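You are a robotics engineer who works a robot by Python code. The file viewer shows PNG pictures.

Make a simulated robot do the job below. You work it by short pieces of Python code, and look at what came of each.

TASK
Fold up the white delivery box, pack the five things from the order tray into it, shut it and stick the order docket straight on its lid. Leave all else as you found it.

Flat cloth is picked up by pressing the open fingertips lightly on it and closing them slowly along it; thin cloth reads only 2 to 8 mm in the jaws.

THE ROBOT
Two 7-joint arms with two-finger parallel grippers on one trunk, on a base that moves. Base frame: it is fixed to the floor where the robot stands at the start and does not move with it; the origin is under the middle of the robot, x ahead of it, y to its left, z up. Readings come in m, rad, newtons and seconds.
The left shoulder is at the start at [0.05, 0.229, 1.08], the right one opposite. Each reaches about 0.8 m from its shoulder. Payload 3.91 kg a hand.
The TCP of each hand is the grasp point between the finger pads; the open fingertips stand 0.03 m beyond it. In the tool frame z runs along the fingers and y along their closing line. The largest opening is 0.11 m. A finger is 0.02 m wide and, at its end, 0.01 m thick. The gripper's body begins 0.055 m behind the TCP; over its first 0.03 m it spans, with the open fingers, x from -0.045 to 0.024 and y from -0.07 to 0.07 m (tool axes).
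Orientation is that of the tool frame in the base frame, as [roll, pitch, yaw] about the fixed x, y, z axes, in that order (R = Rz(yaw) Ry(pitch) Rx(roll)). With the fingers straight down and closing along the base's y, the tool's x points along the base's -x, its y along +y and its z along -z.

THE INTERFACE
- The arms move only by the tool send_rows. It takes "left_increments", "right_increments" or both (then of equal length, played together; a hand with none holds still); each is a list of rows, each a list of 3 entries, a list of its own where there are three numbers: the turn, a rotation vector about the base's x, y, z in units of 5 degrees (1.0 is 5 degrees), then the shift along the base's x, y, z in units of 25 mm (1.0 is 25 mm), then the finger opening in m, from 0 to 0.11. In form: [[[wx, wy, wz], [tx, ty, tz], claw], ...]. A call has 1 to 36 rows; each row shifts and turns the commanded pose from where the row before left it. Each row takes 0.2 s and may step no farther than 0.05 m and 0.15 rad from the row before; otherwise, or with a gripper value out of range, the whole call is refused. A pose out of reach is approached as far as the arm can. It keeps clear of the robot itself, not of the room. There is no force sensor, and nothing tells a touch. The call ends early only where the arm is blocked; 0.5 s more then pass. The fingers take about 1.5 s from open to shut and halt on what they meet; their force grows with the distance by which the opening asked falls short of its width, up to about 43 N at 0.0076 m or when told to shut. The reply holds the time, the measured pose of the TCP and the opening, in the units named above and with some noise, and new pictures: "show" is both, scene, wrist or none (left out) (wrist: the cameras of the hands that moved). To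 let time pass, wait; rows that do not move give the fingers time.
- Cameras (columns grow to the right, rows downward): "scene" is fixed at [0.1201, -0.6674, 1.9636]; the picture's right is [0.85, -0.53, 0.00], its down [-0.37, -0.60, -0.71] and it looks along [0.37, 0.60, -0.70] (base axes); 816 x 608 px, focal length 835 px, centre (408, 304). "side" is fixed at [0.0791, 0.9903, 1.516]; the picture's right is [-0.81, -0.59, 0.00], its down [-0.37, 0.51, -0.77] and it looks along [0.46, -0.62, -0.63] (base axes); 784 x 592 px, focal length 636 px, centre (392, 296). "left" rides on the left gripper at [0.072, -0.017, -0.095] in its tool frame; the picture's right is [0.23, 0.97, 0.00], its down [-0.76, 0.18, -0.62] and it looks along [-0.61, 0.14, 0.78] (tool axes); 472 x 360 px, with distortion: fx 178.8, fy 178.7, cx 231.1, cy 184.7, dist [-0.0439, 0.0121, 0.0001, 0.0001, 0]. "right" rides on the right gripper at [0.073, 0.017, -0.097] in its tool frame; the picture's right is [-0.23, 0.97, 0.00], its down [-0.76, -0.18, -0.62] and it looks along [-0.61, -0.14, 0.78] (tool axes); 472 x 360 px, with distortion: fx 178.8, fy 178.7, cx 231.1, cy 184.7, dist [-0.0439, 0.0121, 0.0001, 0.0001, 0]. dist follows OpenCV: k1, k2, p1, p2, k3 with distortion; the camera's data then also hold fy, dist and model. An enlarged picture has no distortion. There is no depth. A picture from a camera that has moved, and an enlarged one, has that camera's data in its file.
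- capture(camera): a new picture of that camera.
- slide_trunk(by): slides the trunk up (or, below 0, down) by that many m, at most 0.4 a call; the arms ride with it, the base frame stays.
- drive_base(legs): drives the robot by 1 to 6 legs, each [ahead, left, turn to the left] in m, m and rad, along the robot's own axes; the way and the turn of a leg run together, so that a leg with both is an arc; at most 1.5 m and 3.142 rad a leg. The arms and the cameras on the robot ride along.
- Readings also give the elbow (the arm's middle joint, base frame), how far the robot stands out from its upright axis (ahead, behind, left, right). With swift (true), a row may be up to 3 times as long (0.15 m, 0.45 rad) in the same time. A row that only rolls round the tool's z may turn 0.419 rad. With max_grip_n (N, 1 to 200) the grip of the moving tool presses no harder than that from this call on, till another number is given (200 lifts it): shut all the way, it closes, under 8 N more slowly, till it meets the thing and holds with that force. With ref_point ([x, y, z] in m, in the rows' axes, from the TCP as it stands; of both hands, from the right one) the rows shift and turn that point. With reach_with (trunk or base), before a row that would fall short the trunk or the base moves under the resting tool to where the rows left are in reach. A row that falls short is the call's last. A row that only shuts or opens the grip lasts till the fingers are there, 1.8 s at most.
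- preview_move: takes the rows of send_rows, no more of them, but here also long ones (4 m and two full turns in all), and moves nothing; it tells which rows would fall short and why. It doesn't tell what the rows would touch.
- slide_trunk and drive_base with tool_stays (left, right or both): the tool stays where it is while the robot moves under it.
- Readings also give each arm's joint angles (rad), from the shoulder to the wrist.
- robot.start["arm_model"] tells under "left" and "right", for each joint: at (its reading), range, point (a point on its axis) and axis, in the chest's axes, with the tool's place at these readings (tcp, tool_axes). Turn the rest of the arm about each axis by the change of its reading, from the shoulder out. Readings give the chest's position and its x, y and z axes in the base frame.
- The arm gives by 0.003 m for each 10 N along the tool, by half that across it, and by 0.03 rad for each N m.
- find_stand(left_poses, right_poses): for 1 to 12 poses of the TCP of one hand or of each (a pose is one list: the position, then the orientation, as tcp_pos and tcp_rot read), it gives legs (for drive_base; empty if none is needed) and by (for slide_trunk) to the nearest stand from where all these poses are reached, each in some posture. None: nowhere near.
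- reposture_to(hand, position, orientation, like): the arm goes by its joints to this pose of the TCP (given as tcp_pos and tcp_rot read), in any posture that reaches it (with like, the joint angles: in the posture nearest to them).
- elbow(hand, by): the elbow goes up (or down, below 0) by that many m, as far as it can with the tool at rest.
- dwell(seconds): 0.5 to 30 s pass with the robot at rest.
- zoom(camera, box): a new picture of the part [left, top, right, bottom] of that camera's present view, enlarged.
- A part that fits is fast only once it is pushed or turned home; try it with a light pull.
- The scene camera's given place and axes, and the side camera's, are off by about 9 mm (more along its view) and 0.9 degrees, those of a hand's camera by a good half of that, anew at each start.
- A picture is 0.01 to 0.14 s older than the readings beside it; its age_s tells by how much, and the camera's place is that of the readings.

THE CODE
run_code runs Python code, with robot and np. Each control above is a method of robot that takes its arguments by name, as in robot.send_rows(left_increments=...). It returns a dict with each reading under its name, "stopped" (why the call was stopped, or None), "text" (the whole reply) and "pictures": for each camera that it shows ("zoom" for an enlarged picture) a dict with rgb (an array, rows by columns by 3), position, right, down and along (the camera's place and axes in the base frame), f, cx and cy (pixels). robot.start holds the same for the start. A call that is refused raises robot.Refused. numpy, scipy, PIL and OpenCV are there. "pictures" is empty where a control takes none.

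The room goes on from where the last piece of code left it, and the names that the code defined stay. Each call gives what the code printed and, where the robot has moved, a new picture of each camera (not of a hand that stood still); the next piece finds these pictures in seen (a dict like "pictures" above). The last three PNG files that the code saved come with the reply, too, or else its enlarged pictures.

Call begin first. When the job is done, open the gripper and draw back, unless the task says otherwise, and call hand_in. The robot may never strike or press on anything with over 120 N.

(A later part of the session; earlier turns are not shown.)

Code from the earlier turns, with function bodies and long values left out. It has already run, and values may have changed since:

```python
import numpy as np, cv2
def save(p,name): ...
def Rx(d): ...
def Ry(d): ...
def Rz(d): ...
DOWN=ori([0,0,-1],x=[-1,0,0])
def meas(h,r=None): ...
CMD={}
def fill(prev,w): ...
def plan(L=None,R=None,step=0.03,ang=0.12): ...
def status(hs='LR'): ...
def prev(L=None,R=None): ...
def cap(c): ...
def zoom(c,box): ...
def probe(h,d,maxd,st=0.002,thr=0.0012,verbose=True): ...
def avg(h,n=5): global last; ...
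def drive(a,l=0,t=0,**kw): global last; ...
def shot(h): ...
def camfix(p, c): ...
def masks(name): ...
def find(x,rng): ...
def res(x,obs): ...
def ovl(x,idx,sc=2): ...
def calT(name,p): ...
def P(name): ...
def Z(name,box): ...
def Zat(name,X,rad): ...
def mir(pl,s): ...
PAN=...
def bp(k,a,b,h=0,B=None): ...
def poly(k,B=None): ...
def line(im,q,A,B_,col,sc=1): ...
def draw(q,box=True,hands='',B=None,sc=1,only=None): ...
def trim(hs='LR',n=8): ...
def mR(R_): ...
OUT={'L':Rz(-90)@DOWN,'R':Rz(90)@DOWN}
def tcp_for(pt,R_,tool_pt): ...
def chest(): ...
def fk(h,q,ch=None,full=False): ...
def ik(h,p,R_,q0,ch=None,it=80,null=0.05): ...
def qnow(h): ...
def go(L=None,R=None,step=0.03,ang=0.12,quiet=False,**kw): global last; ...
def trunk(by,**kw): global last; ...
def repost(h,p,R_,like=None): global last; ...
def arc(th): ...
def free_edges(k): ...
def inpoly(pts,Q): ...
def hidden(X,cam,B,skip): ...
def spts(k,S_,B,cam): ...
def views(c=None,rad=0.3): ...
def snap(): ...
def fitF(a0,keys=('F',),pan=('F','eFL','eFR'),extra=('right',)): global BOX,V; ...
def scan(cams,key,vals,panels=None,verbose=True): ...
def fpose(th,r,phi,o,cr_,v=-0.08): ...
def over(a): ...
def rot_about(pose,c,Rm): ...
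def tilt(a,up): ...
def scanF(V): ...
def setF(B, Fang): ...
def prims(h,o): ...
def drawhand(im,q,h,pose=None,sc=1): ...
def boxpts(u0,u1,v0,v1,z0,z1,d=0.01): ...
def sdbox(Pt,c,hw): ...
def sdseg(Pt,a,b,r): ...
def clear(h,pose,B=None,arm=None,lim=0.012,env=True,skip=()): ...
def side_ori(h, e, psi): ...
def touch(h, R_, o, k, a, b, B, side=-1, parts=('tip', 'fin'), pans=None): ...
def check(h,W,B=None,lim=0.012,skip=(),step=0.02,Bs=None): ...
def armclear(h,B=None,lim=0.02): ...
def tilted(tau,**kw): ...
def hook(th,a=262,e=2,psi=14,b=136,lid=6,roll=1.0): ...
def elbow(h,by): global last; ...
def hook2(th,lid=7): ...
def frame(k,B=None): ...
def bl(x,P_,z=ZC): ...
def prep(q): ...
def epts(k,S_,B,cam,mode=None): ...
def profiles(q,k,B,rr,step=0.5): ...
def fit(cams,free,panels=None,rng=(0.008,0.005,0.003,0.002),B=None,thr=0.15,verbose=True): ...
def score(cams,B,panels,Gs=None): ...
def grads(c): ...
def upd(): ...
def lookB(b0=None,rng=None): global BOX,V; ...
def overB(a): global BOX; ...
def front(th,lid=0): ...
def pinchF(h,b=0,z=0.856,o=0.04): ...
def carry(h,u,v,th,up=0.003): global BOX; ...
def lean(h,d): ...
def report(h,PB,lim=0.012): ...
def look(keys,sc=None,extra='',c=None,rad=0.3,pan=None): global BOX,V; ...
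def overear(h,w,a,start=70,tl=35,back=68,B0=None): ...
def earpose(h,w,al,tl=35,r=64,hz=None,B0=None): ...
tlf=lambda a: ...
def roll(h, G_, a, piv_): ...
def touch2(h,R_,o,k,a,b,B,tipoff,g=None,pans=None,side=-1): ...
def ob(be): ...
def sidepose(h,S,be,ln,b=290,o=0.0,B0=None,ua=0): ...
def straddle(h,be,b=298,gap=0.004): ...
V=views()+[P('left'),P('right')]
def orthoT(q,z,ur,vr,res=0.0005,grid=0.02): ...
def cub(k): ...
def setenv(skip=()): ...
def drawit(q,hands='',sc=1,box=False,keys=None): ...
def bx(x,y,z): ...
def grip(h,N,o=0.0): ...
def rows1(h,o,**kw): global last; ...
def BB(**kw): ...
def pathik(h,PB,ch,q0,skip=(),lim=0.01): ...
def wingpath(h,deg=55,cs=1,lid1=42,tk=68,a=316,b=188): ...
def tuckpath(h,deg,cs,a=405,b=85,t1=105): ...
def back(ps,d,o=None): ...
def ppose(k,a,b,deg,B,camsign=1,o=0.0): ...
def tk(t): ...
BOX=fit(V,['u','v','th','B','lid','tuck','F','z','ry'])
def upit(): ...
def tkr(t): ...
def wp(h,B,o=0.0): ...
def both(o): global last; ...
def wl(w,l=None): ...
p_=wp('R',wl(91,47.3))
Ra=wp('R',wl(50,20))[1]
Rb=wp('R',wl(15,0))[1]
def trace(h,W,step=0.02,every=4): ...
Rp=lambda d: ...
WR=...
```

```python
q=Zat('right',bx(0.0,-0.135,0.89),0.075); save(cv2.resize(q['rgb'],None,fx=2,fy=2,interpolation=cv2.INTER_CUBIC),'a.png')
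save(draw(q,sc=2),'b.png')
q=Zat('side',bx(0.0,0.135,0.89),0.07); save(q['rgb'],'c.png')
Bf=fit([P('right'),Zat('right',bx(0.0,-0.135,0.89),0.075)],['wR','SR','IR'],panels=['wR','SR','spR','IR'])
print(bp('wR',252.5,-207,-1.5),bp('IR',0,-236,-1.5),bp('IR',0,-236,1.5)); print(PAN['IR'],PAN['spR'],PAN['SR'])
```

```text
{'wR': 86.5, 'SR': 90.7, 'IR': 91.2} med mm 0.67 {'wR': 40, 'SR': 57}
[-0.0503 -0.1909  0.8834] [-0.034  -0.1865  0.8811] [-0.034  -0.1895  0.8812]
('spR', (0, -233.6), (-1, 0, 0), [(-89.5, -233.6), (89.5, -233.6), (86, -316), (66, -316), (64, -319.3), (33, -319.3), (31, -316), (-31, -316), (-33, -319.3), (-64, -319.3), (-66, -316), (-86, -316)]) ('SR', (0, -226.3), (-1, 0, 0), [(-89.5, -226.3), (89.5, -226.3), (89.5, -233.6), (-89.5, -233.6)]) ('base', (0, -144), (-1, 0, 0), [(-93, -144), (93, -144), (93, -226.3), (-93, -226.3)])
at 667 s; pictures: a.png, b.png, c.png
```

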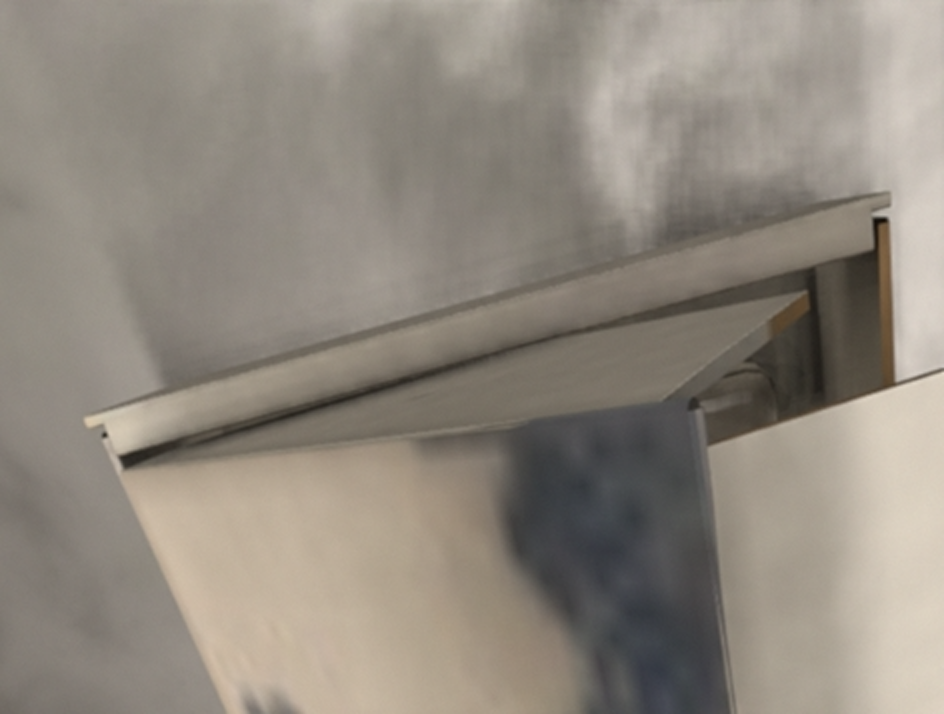

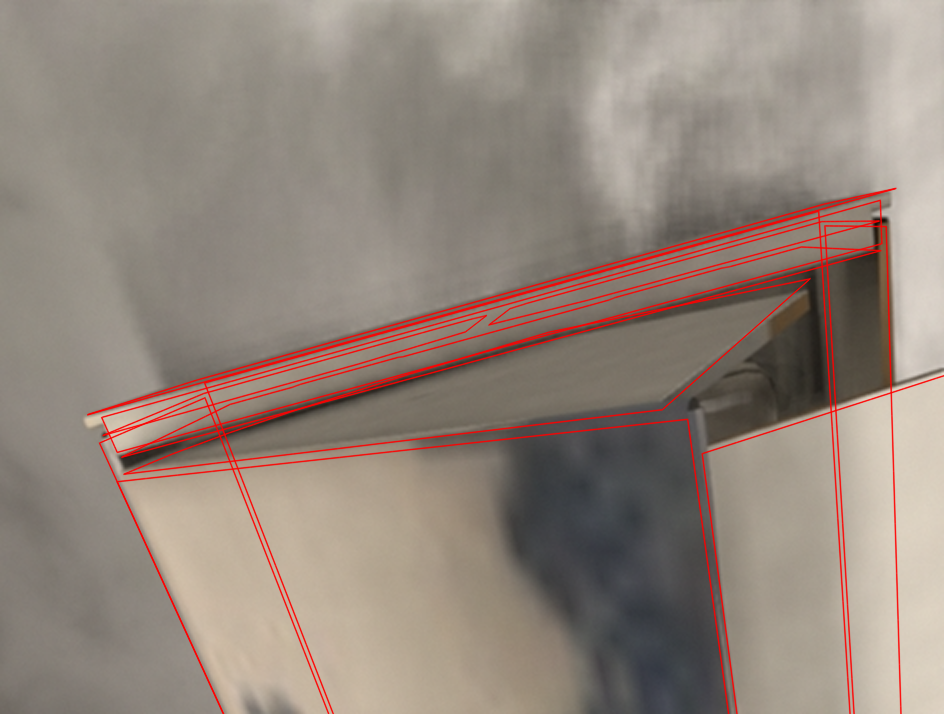

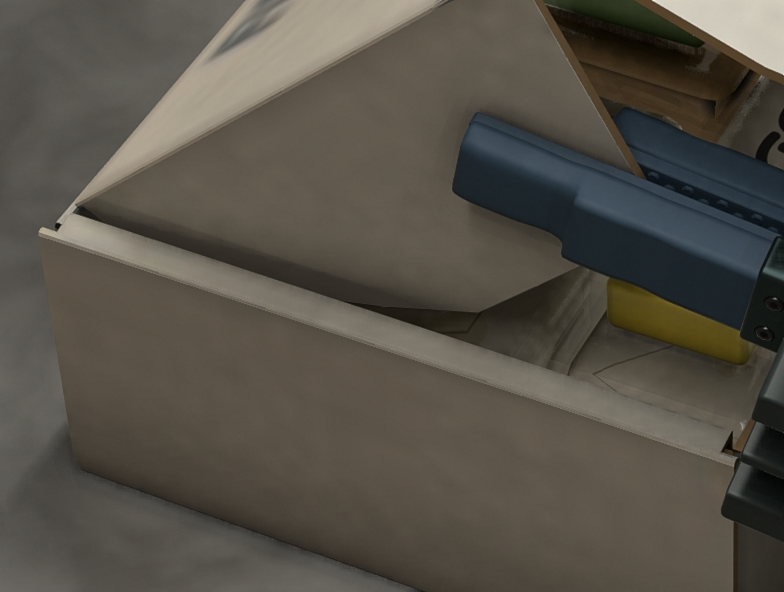

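```python
BOX.update(B=89.3,lid=47.4,wR=88,SR=89.2); upit()
B1=dict(BOX)
def rl(l,a=328,b=-78,B=None):
    B=dict(B or B1); B['lid']=l
    c=bp('lid',a,b,-1.5,B); R_=Rz(B['th'])@OUT['R']
    return (c+Rz(B['th'])@np.array([0.009,0,0.03]),R_,0.0)
print(rl(47.4)[0],clear('R',rl(47.4),lim=0.02))
go(R=[(rl(47.4)[0]+[0.004,0,0.012],rl(47.4)[1])],step=0.015)
go(R=[rl(47.6)],step=0.004)
go(L=[wp('L',wl(w,47.3)) for w in (94,92,90.5)],ang=0.03)
p_=wp('L',wl(90.5,47.3))
go(L=[(p_[0],p_[1],0.008),(p_[0],p_[1],0.016),(p_[0],p_[1],0.018)])
BOX.update(wL=89)
look(['u','v','th','B','lid','tuck','wL'],rad=0.25,extra='R')
q=Zat('side',bx(0.0,0.135,0.89),0.07); save(q['rgb'],'c.png')
save(draw(V[1],hands='R'),'b.png')
```

```text
[-0.042  -0.1297  1.0209] {'lid:tip': -0.6, 'lid:fin': 17.7, 'tuck:tip': 17.9, 'tuck:fin': 18.4}
R p [-0.038  -0.1308  1.0323] err mm [ 0.1 -1.1 -0.6] deg [-0.1  0.4  0.6] open 0.0000 q [ 1.39  0.36 -1.29  1.43  1.37 -1.76 -0.55]
R p [-0.0429 -0.1303  1.0208] err mm [-0.5 -0.7  0.3] deg [-0.2  0.3 -0.1] open 0.0000 q [ 1.36  0.37 -1.3   1.45  1.35 -1.74 -0.52]
L p [-0.0818  0.0796  0.9409] err mm [-0.9 -0.2  1.2] deg [-0.1 -0.3 -0.2] open 0.0020 q [ 0.66  0.64 -1.61  1.8  -1.18 -1.44  1.96]
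L p [-0.0818  0.0797  0.9412] err mm [-0.9 -0.1  1.5] deg [ 0.3 -0.1 -0.2] open 0.0181 q [ 0.66  0.64 -1.61  1.81 -1.17 -1.44  1.96]
{'u': -0.0325, 'v': -0.052, 'th': -0.7, 'B': 89.1, 'lid': 48.1, 'tuck': 60.3, 'wL': 88.9} med mm 0.26 {'F': 48, 'tuck': 158, 'eFR': 34, 'SR': 67, 'IR': 7, 'eBL': 10, 'eFL': 11, 'wL': 17, 'SL': 18, 'IL': 2, 'eBR': 20, 'wR': 39}
at 673 s; pictures: scene, right, left, side, c.png, b.png
```

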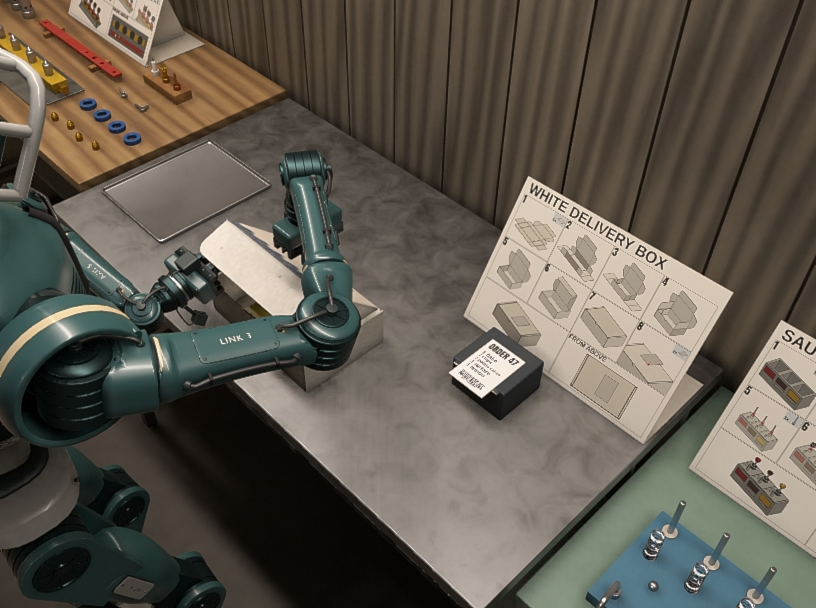

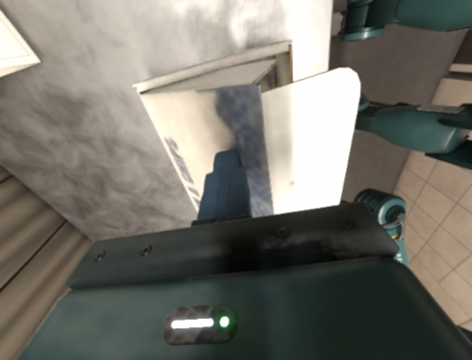

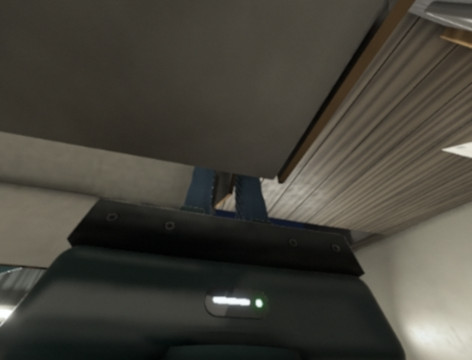

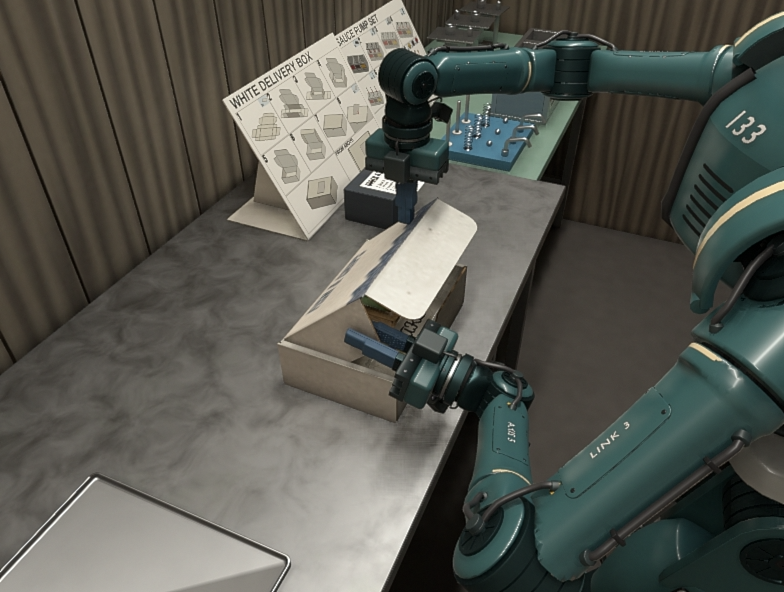

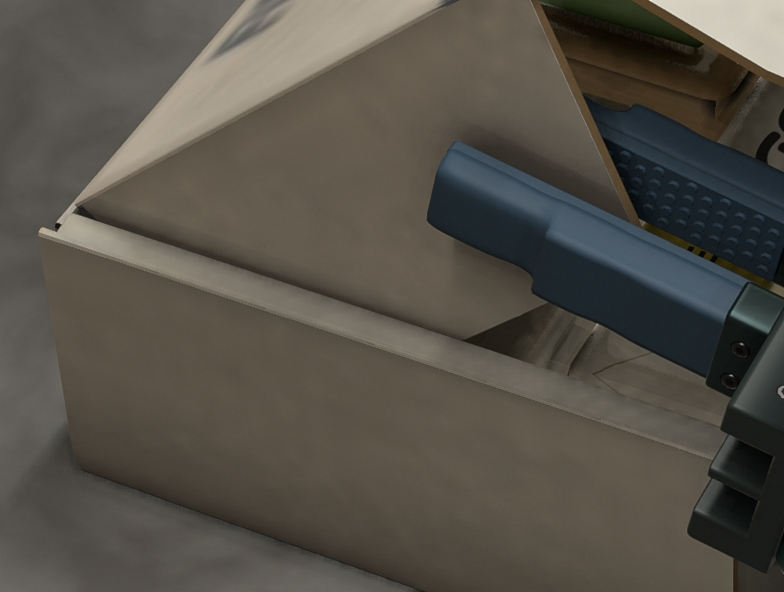

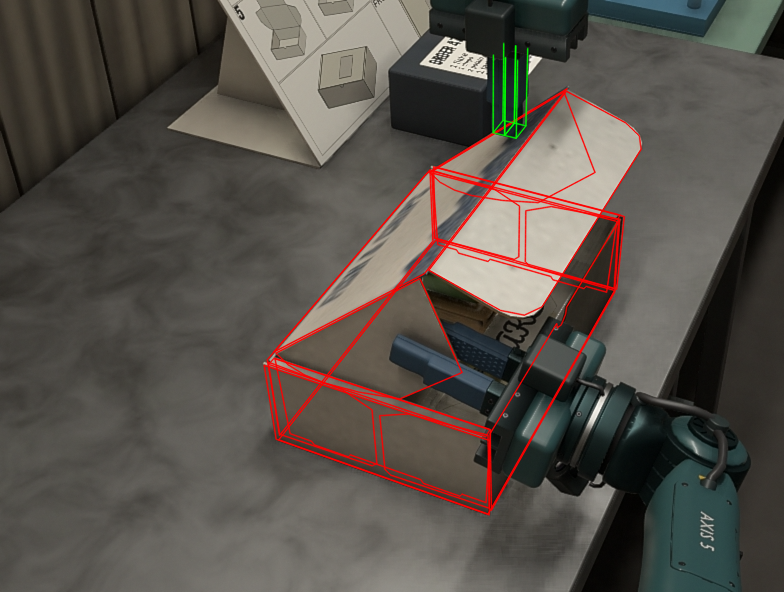

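```python
RT_=Ry(-12)@OUT['L']
WL=[(p_[0]+[-0.07,0,0.004],p_[1],0.018),(np.array([-0.15,0.171,0.958]),),(np.array([-0.07,0.181,0.98]),Rp(78)),(np.array([-0.04,0.175,1.02]),Rp(45),0.0),(np.array([-0.08,0.17,1.05]),Rz(-45)@Rp(15)),(np.array([-0.15,0.10,1.05]),RT_)]
check('L',WL,lim=0.025)
go(L=WL[:1],step=0.012)
go(L=WL[1:],step=0.025)
B1=dict(BOX); B1['B']=89.2
go(R=[rl(l) for l in np.linspace(49,58.5,8)],step=0.004)
BOX['lid']=58.5
look(['u','v','th','B','lid','tuck','wL','wR','F'],rad=0.25,extra='LR')
save(draw(V[0],hands='R'),'a.png'); save(draw(V[1],hands='R'),'b.png'); save(draw(V[2],hands='L',sc=2),'c.png')
```

```text
L ik err 0.0000 margin 0.28 q [ 1.58  0.81 -1.52  2.17  1.4  -1.57 -0.21] elbow [-0.271  0.389  1.223] {'wL:tip': 4.5, 'wL:fin': 4.4, 'table:cam': 14.8, 'tuck:tip': 24.4}
L p [-0.1515  0.0816  0.9448] err mm [-0.6  1.8  1.1] deg [ 0.3 -0.  -0.2] open 0.0181 q [ 0.57  0.7  -1.68  1.98 -1.28 -1.57  1.87]
L p [-0.1478  0.0996  1.051 ] err mm [ 2.2 -0.4  1. ] deg [-0.3 -0.  -0.4] open 0.0002 q [ 1.56  0.81 -1.49  2.17  1.4  -1.58 -0.23]
R p [-0.061  -0.1302  0.9985] err mm [-0.6 -0.6  0.6] deg [-0.2  0.3 -0. ] open 0.0000 q [ 1.33  0.4  -1.33  1.54  1.34 -1.71 -0.47]
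{'u': -0.033, 'v': -0.0513, 'th': -0.4, 'B': 89.8, 'lid': 57.6, 'tuck': 63.5, 'wL': 90.3, 'wR': 89.1, 'F': 91.5} med mm 0.35 {'tuck': 145, 'eFR': 19, 'wR': 30, 'SR': 41, 'eBL': 12, 'SL': 20, 'F': 12, 'wL': 24, 'IL': 8, 'eBR': 21}
at 682 s; pictures: scene, right, left, side, a.png, b.png, c.png
```

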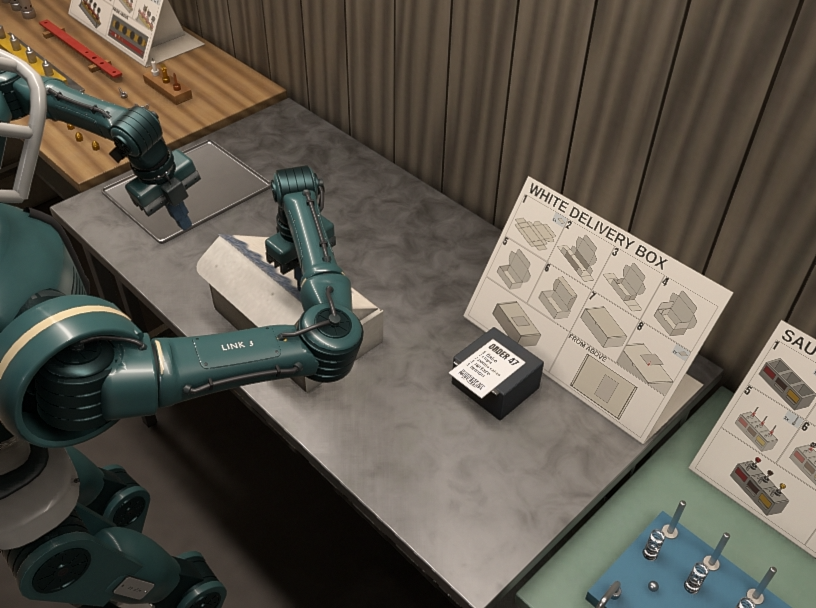

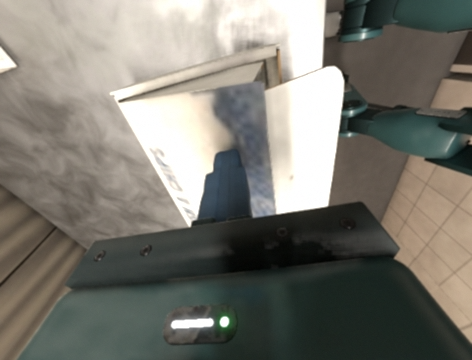

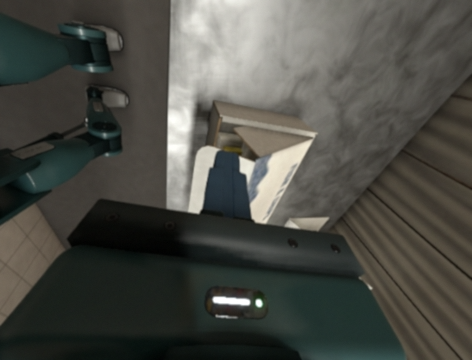

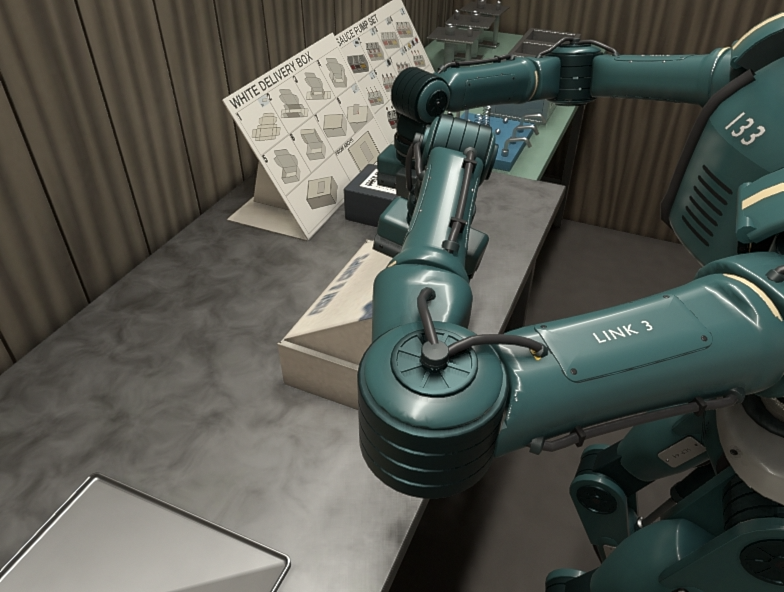

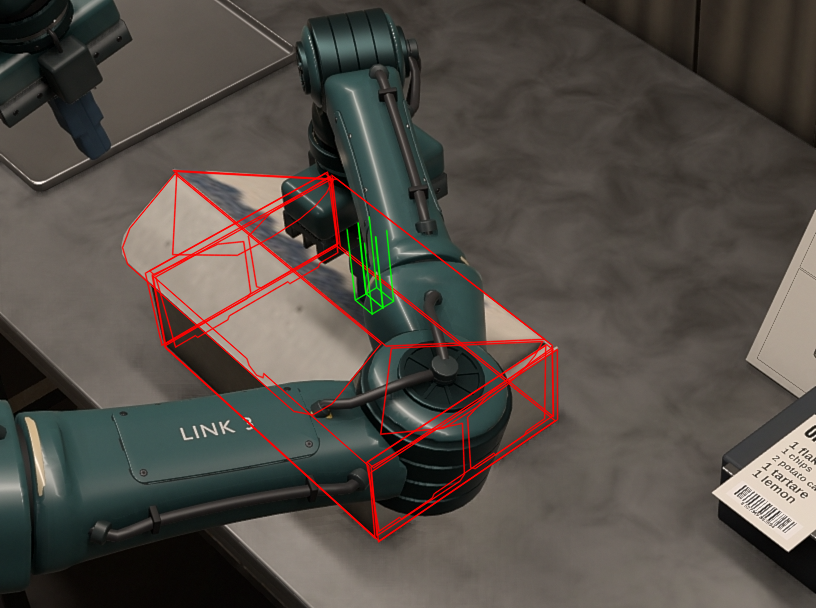

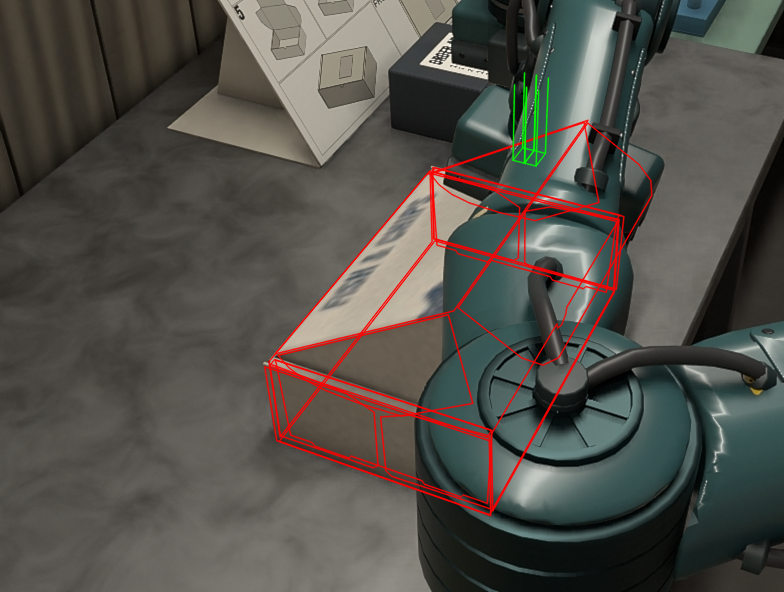

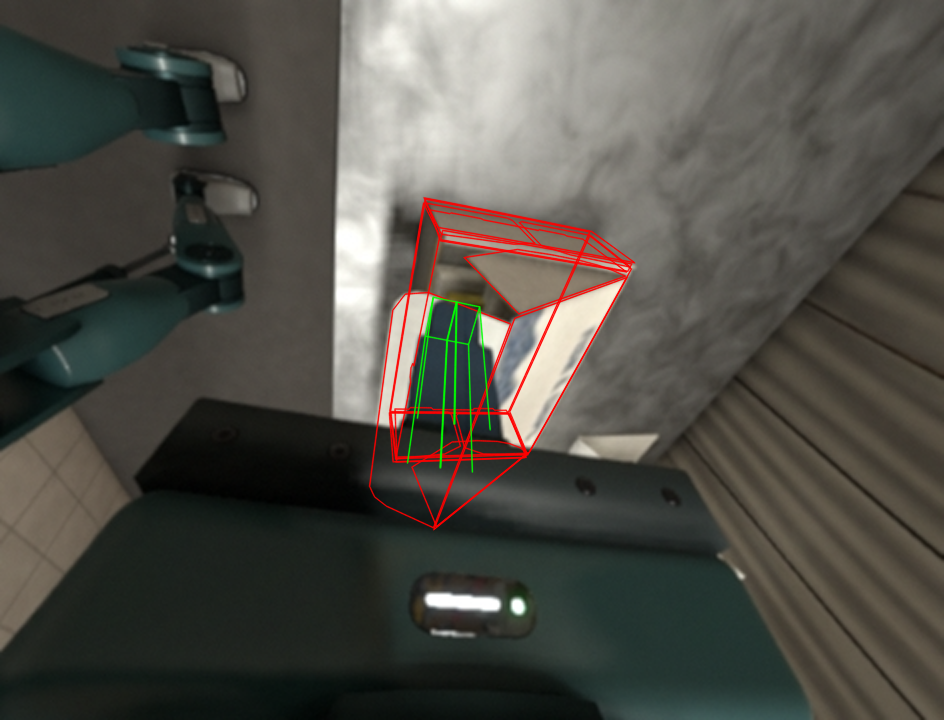

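```python
BOX.update(B=89.3,lid=58.3,tuck=62,wL=89.5,wR=89,F=91.3); upit()
B1=dict(BOX)
RT_=Rx(-20)@Ry(-12)@Rz(BOX['th'])@OUT['L']; print(RT_[:,2])
def lt(t,l,a=407,b=22,B=None):
    B=dict(B or B1); B.update(lid=l,tuck=t)
    c=bp('tuck',a,b,-1.5,B)
    return (c-RT_@np.array([0.009,0.0092,0.0295]),RT_,0.0),B
for t,l in ((62,58.3),(75,58.3),(90,58.3),(106,58.3),(106,64),(106,70),(106,71)):
    ps,B=lt(t,l); print(t,l,np.round(ps[0],4),clear('L',ps,B,lim=0.012),'tip',np.round(bp('tuck',430,0,-1.5,B),4))
print('wall top inner',bp('F',-174,60,1.5),PAN['F'])
ps,B=lt(62,58.3)
W=[(ps[0]+[-0.02,0.02,0.05],RT_),(ps[0]+[-0.006,0,0.010],RT_)]
check('L',W,lim=0.02); prev(L=W+[lt(85,58.3)[0],lt(106,58.3)[0]])
```

```text
[ 0.2079 -0.3345 -0.9192]
62 58.3 [-0.1545 -0.0282  0.9835] {'tuck:tip': -0.4} tip [-0.1594 -0.0508  0.9438]
75 58.3 [-0.1478 -0.0282  0.9733] {'tuck:tip': -0.3} tip [-0.1496 -0.0508  0.9294]
90 58.3 [-0.1375 -0.0283  0.9638] {'tuck:tip': -0.3} tip [-0.1347 -0.0509  0.9161]
106 58.3 [-0.1242 -0.0283  0.9569] {'tuck:tip': -0.5, 'tuck:fin': 8.7} tip [-0.1156 -0.051   0.9066]
106 64 [-0.1278 -0.0283  0.94  ] {'tuck:tip': -0.6, 'tuck:fin': 5.9} tip [-0.117  -0.0509  0.8891]
106 70 [-0.1297 -0.0282  0.9219] {'F:tip': 5.5, 'lid:fin': 10.7, 'tuck:tip': -0.6, 'tuck:fin': 2.9} tip [-0.1166 -0.0509  0.8707]
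106 71 [-0.1299 -0.0282  0.9188] {'F:tip': 2.5, 'lid:fin': 9.8, 'tuck:tip': -0.6, 'tuck:fin': 2.4} tip [-0.1163 -0.0509  0.8676]
wall top inner [-0.1216  0.0088  0.8839] ('base', (-91.5, 0), (0, 1, 0), [(-91.5, -140.5), (-91.5, 140.5), (-174, 140.5), (-174, 11), (-168, 9), (-164, 0), (-168, -9), (-174, -11), (-174, -140.5)])
L ik err 0.0000 margin 0.31 q [ 1.35  0.6  -1.51  2.11  1.18 -1.26 -0.  ] elbow [-0.238  0.334  1.16 ] {'tuck:tip': 10.7}
every row is in reach
at 682 s; pictures: scene, side
```

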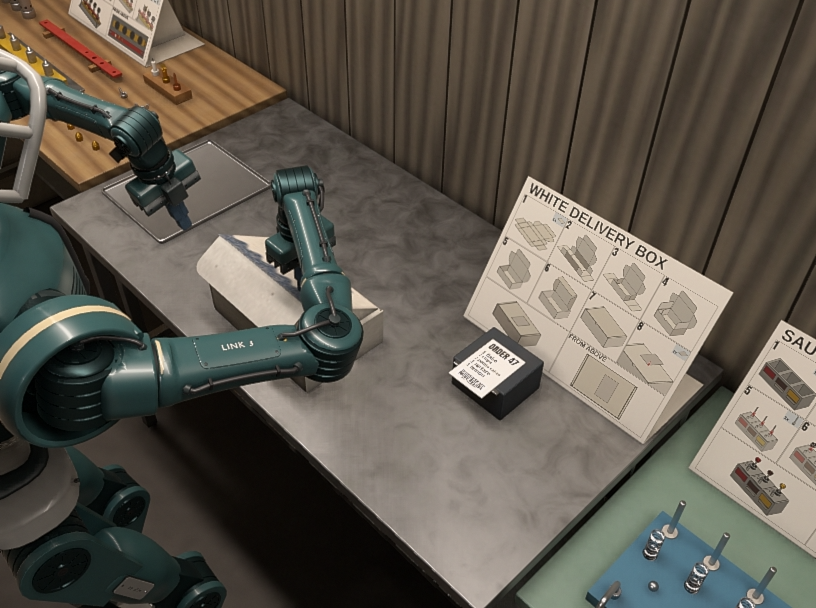

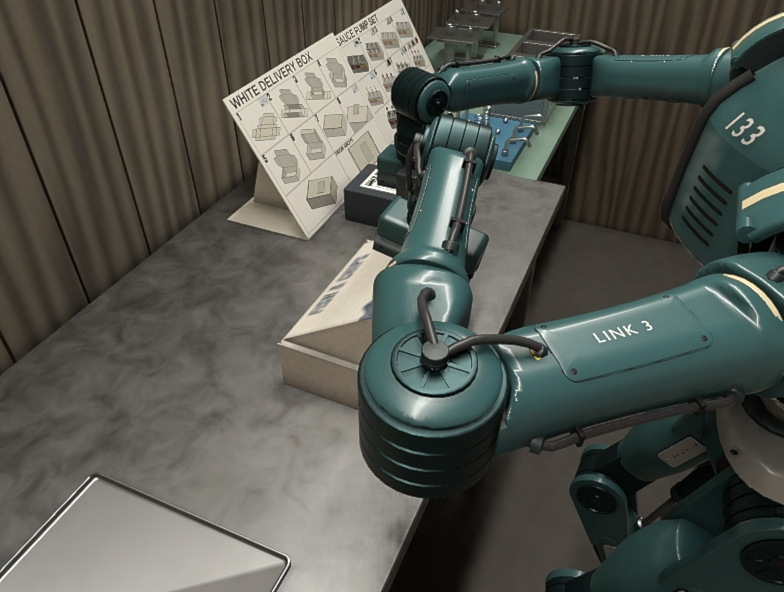

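```python
go(L=W[:1]); trim('L',4); go(L=W[1:],step=0.012)
go(L=[lt(t,58.3)[0] for t in np.linspace(62,90,8)],step=0.004)
BOX['tuck']=90
look(['u','v','th','lid','tuck'],rad=0.25,extra='LR')
save(draw(V[0],hands='L'),'a.png'); save(draw(V[3],hands='R',sc=2),'b.png'); save(draw(V[2],hands='L',sc=2),'c.png')
```

```text
L p [-0.1746 -0.0092  1.0346] err mm [-0.1 -1.   1.1] deg [-0.1  0.1  0.1] open 0.0002 q [ 1.45  0.67 -1.47  2.2   1.31 -1.3   0.01]
trim L [ 0.7 -0.2  1.4] [-0.07  0.08  0.01] sd [0.4 0.5 0.7]
L p [-0.1608 -0.0284  0.9932] err mm [-0.3 -0.3 -0.3] deg [-0.   0.1 -0. ] open 0.0002 q [ 1.37  0.6  -1.53  2.12  1.2  -1.24  0.01]
L p [-0.1375 -0.0279  0.9632] err mm [-0.   0.3 -0.6] deg [-0.   0.2 -0.1] open 0.0002 q [ 1.32  0.58 -1.56  2.01  1.16 -1.18 -0.07]
{'u': -0.0312, 'v': -0.051, 'th': -0.9, 'lid': 59.1, 'tuck': 88.9} med mm 0.25 {'F': 28, 'tuck': 109, 'IL': 8, 'eFR': 21, 'SR': 66, 'eBL': 13, 'SL': 7, 'wL': 2, 'eBR': 22, 'wR': 26}
at 689 s; pictures: scene, left, side, a.png, b.png, c.png
```

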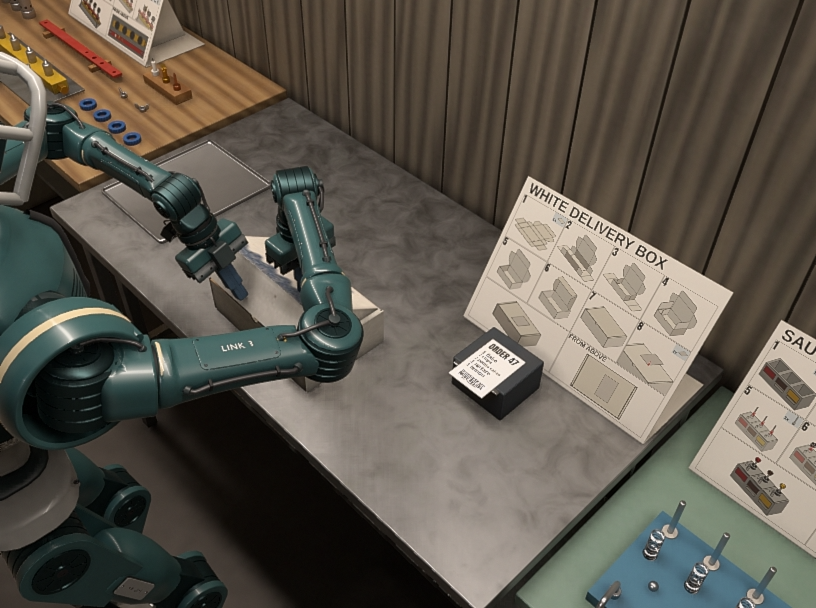

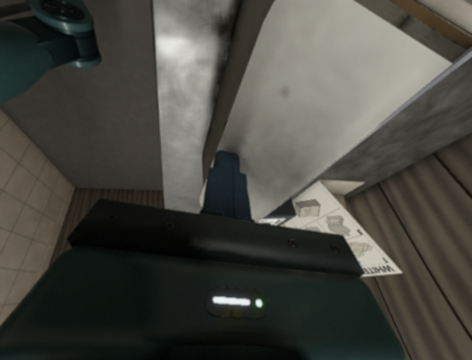

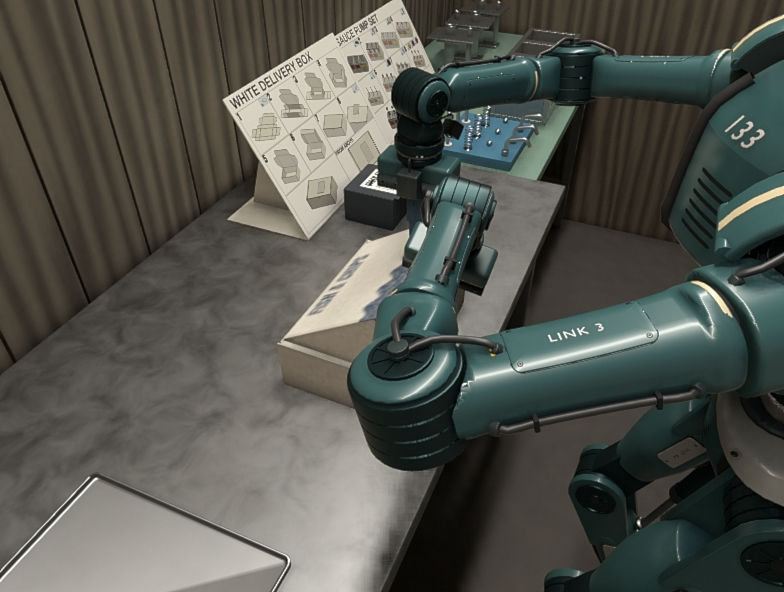

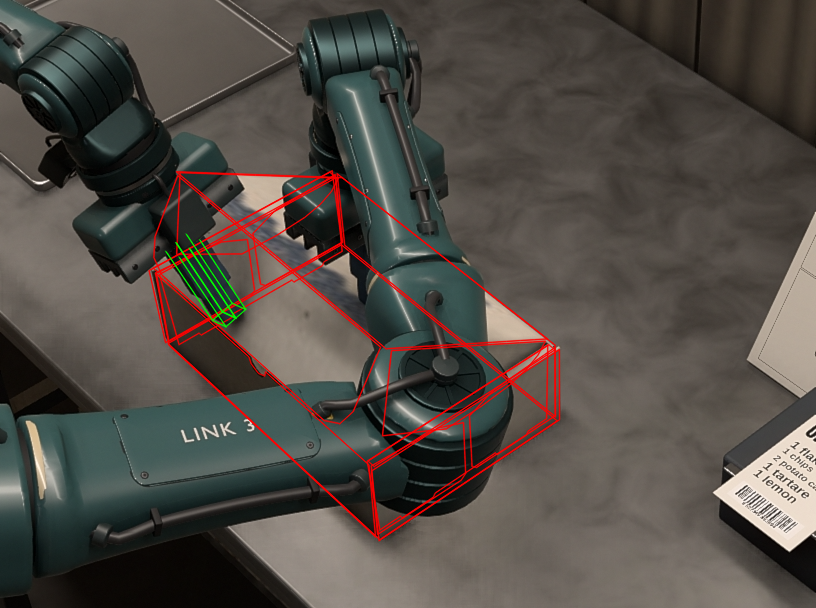

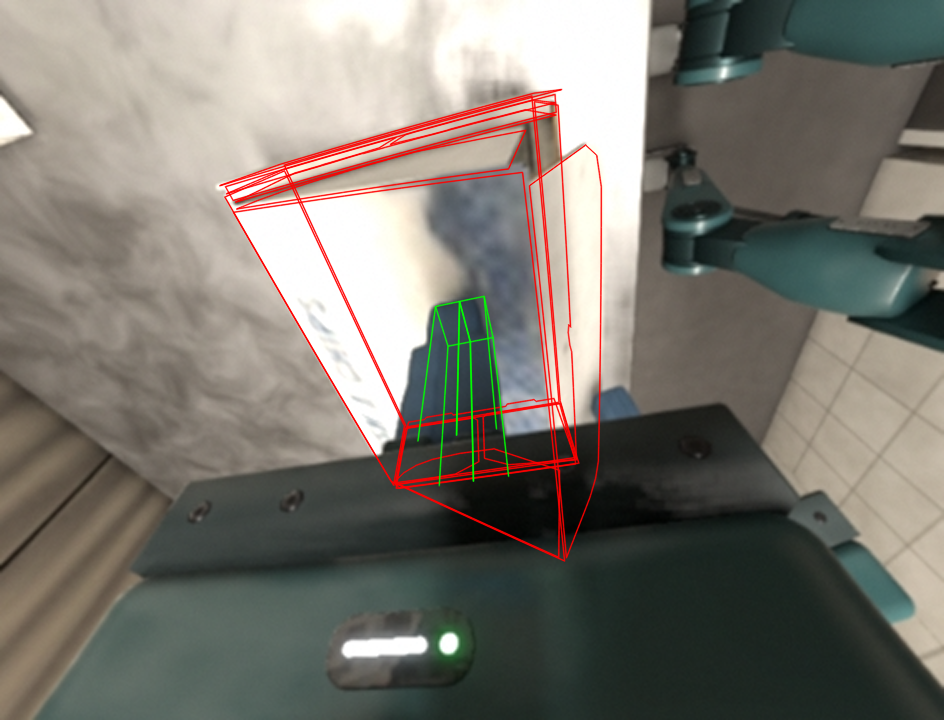

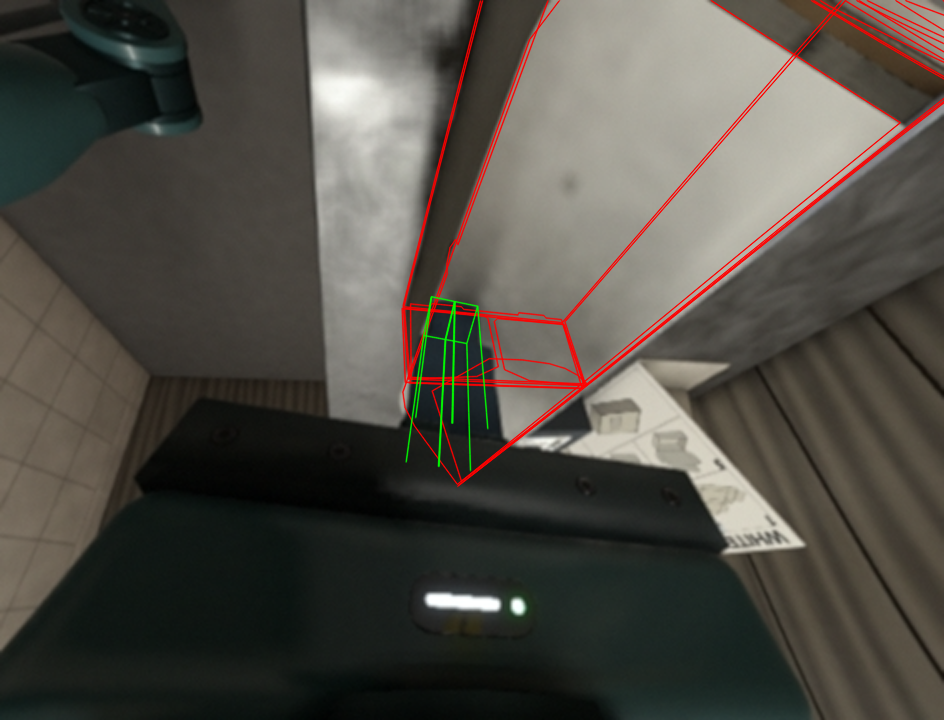

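```python
go(L=[lt(t,58.3)[0] for t in np.linspace(93,107,5)],step=0.004)
BOX['tuck']=104
look(['u','v','th','lid','tuck'],sc=[('u',(0,1),['F'])] if False else None,rad=0.25,extra='LR')
save(draw(V[0],hands='L'),'a.png'); save(draw(V[3],hands='R',sc=2),'b.png'); save(draw(V[2],hands='L',sc=2),'c.png')
print(bp('tuck',430,0,-1.5),bp('F',-174,60,1.5))
```

```text
L p [-0.1236 -0.0284  0.957 ] err mm [-0.3 -0.   0.4] deg [ 0.   0.4 -0. ] open 0.0002 q [ 1.31  0.57 -1.56  1.95  1.17 -1.16 -0.12]
{'u': -0.0238, 'v': -0.0517, 'th': -1.9, 'lid': 62.2, 'tuck': 97.1} med mm 0.47 {'F': 66, 'tuck': 110, 'eBR': 31, 'eFR': 23, 'SR': 61, 'eBL': 13, 'eFL': 3, 'wL': 2, 'SL': 3, 'wR': 23}
[-0.1188 -0.0487  0.8984] [-0.1107  0.0108  0.8839]
at 691 s; pictures: scene, left, side, a.png, b.png, c.png
```

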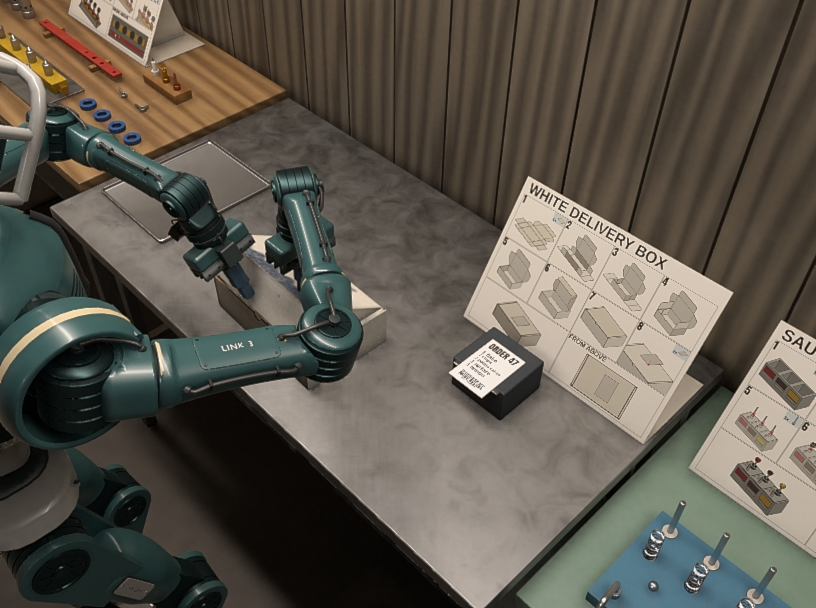

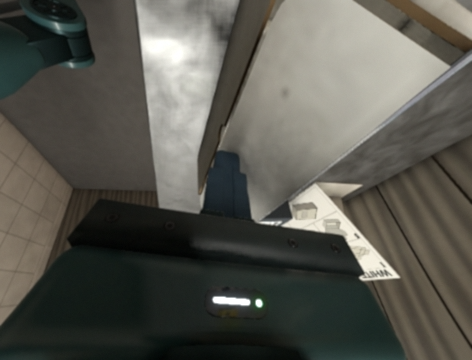

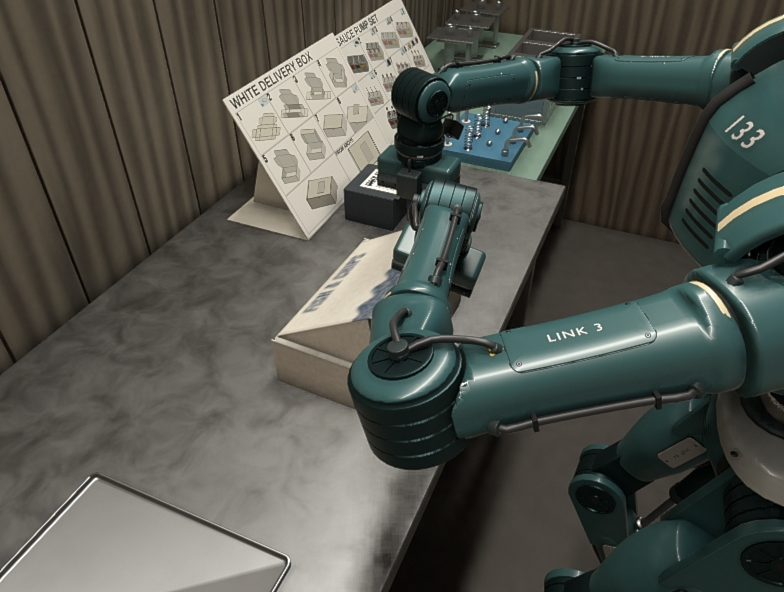

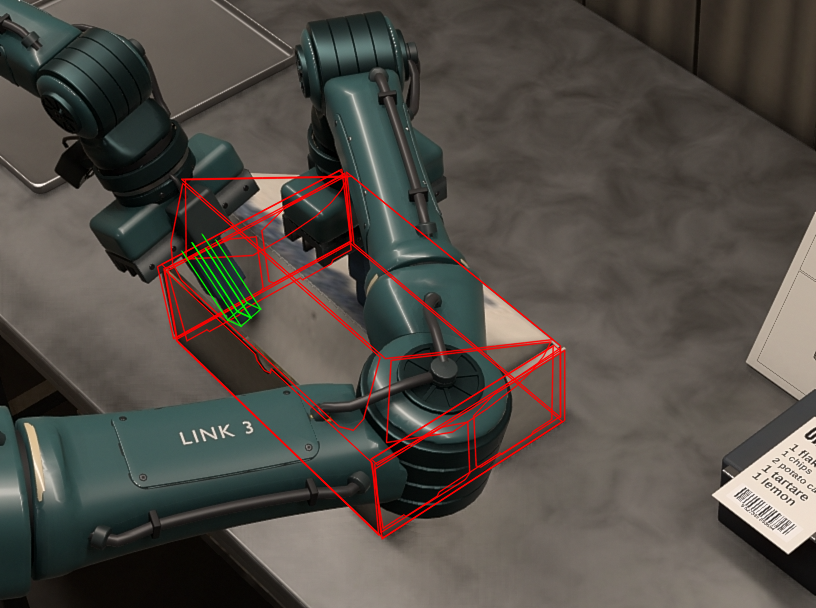

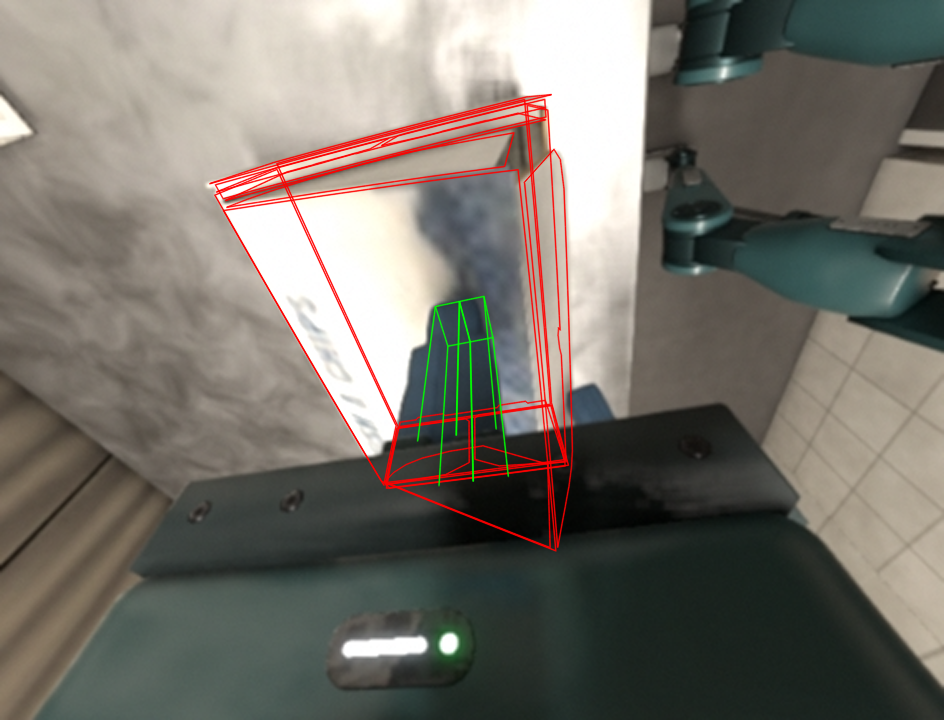

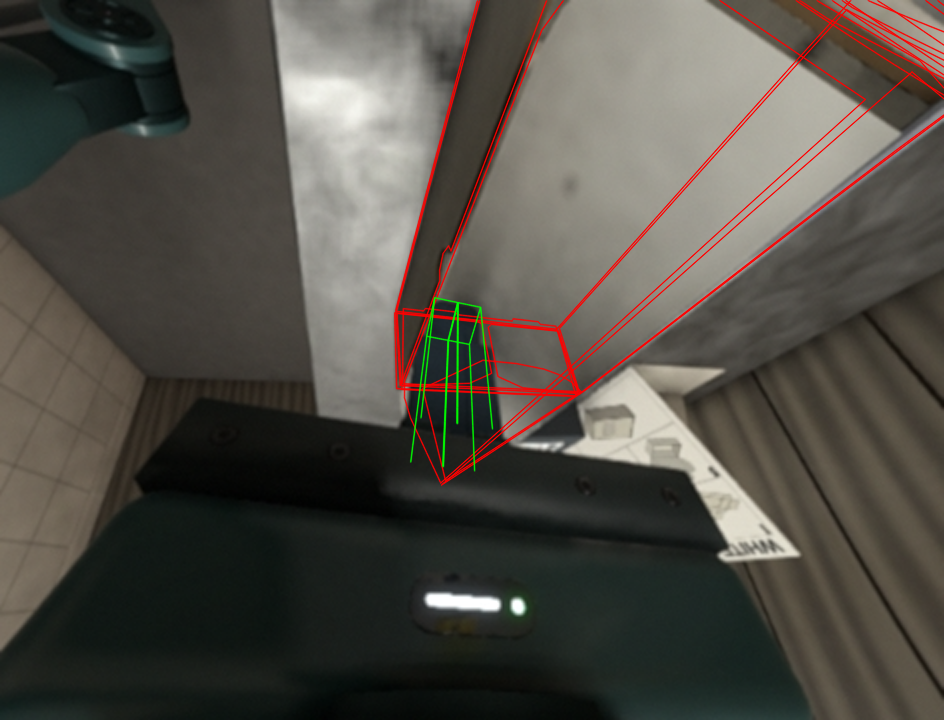

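```python
BOX.update(lid=60.5,tuck=95); BOX=fit(V,['u','v','th','lid','tuck'])
B1=dict(BOX); l0=BOX['lid']
go(L=[lt(t,l0)[0] for t in np.linspace(90,58,6)],step=0.005)
go(L=[(CMD['L'][0]+[-0.02,0.01,0.025],)],step=0.01)
BOX['tuck']=63
look(['u','v','th','lid','tuck'],rad=0.25,extra='LR')
go(R=[(CMD['R'][0]+[0.003,0,0.006],)],step=0.003)
robot.dwell(seconds=1.0)
look(['u','v','th','lid','tuck'],rad=0.25,extra='LR')
save(draw(V[0],hands='L'),'a.png'); save(draw(V[3],hands='R',sc=2),'b.png'); save(draw(V[2],hands='L',sc=2),'c.png')
print(clear('R',meas('R'),lim=0.02))
```

```text
{'u': -0.0238, 'v': -0.0517, 'th': -1.9, 'lid': 62.3, 'tuck': 97.1} med mm 0.39 {'F': 66, 'tuck': 108, 'eBR': 31, 'eFR': 24, 'SR': 60, 'eBL': 13, 'eFL': 2, 'wL': 2, 'SL': 4, 'wR': 23}
L p [-0.1503 -0.0258  0.9728] err mm [ 0.6 -0.4 -0. ] deg [-0.1  0.  -0.1] open 0.0002 q [ 1.33  0.6  -1.54  2.07  1.16 -1.21 -0.04]
L p [-0.1705 -0.0162  0.9971] err mm [ 0.5 -0.8 -0.7] deg [-0.1  0.  -0.1] open 0.0002 q [ 1.36  0.64 -1.51  2.17  1.2  -1.26  0.01]
{'u': -0.0237, 'v': -0.0516, 'th': -1.8, 'lid': 60.1, 'tuck': 67.4} med mm 0.29 {'tuck': 115, 'eBR': 30, 'eFR': 20, 'SR': 41, 'eBL': 13, 'wL': 38, 'SL': 5, 'F': 3, 'wR': 25}
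R p [-0.0583 -0.1315  1.0038] err mm [-0.9 -1.9 -0.1] deg [-0.2  0.4  0.1] open 0.0000 q [ 1.35  0.4  -1.33  1.53  1.36 -1.71 -0.47]
{'u': -0.0236, 'v': -0.0517, 'th': -1.6, 'lid': 58.2, 'tuck': 66.1} med mm 0.48 {'tuck': 113, 'eBR': 14, 'eFR': 11, 'wR': 28, 'SR': 49, 'eBL': 12, 'wL': 44, 'SL': 6, 'F': 8}
{'lid:tip': 1.8, 'tuck:tip': 14.8}
at 697 s; pictures: scene, right, left, side, a.png, b.png, c.png
```

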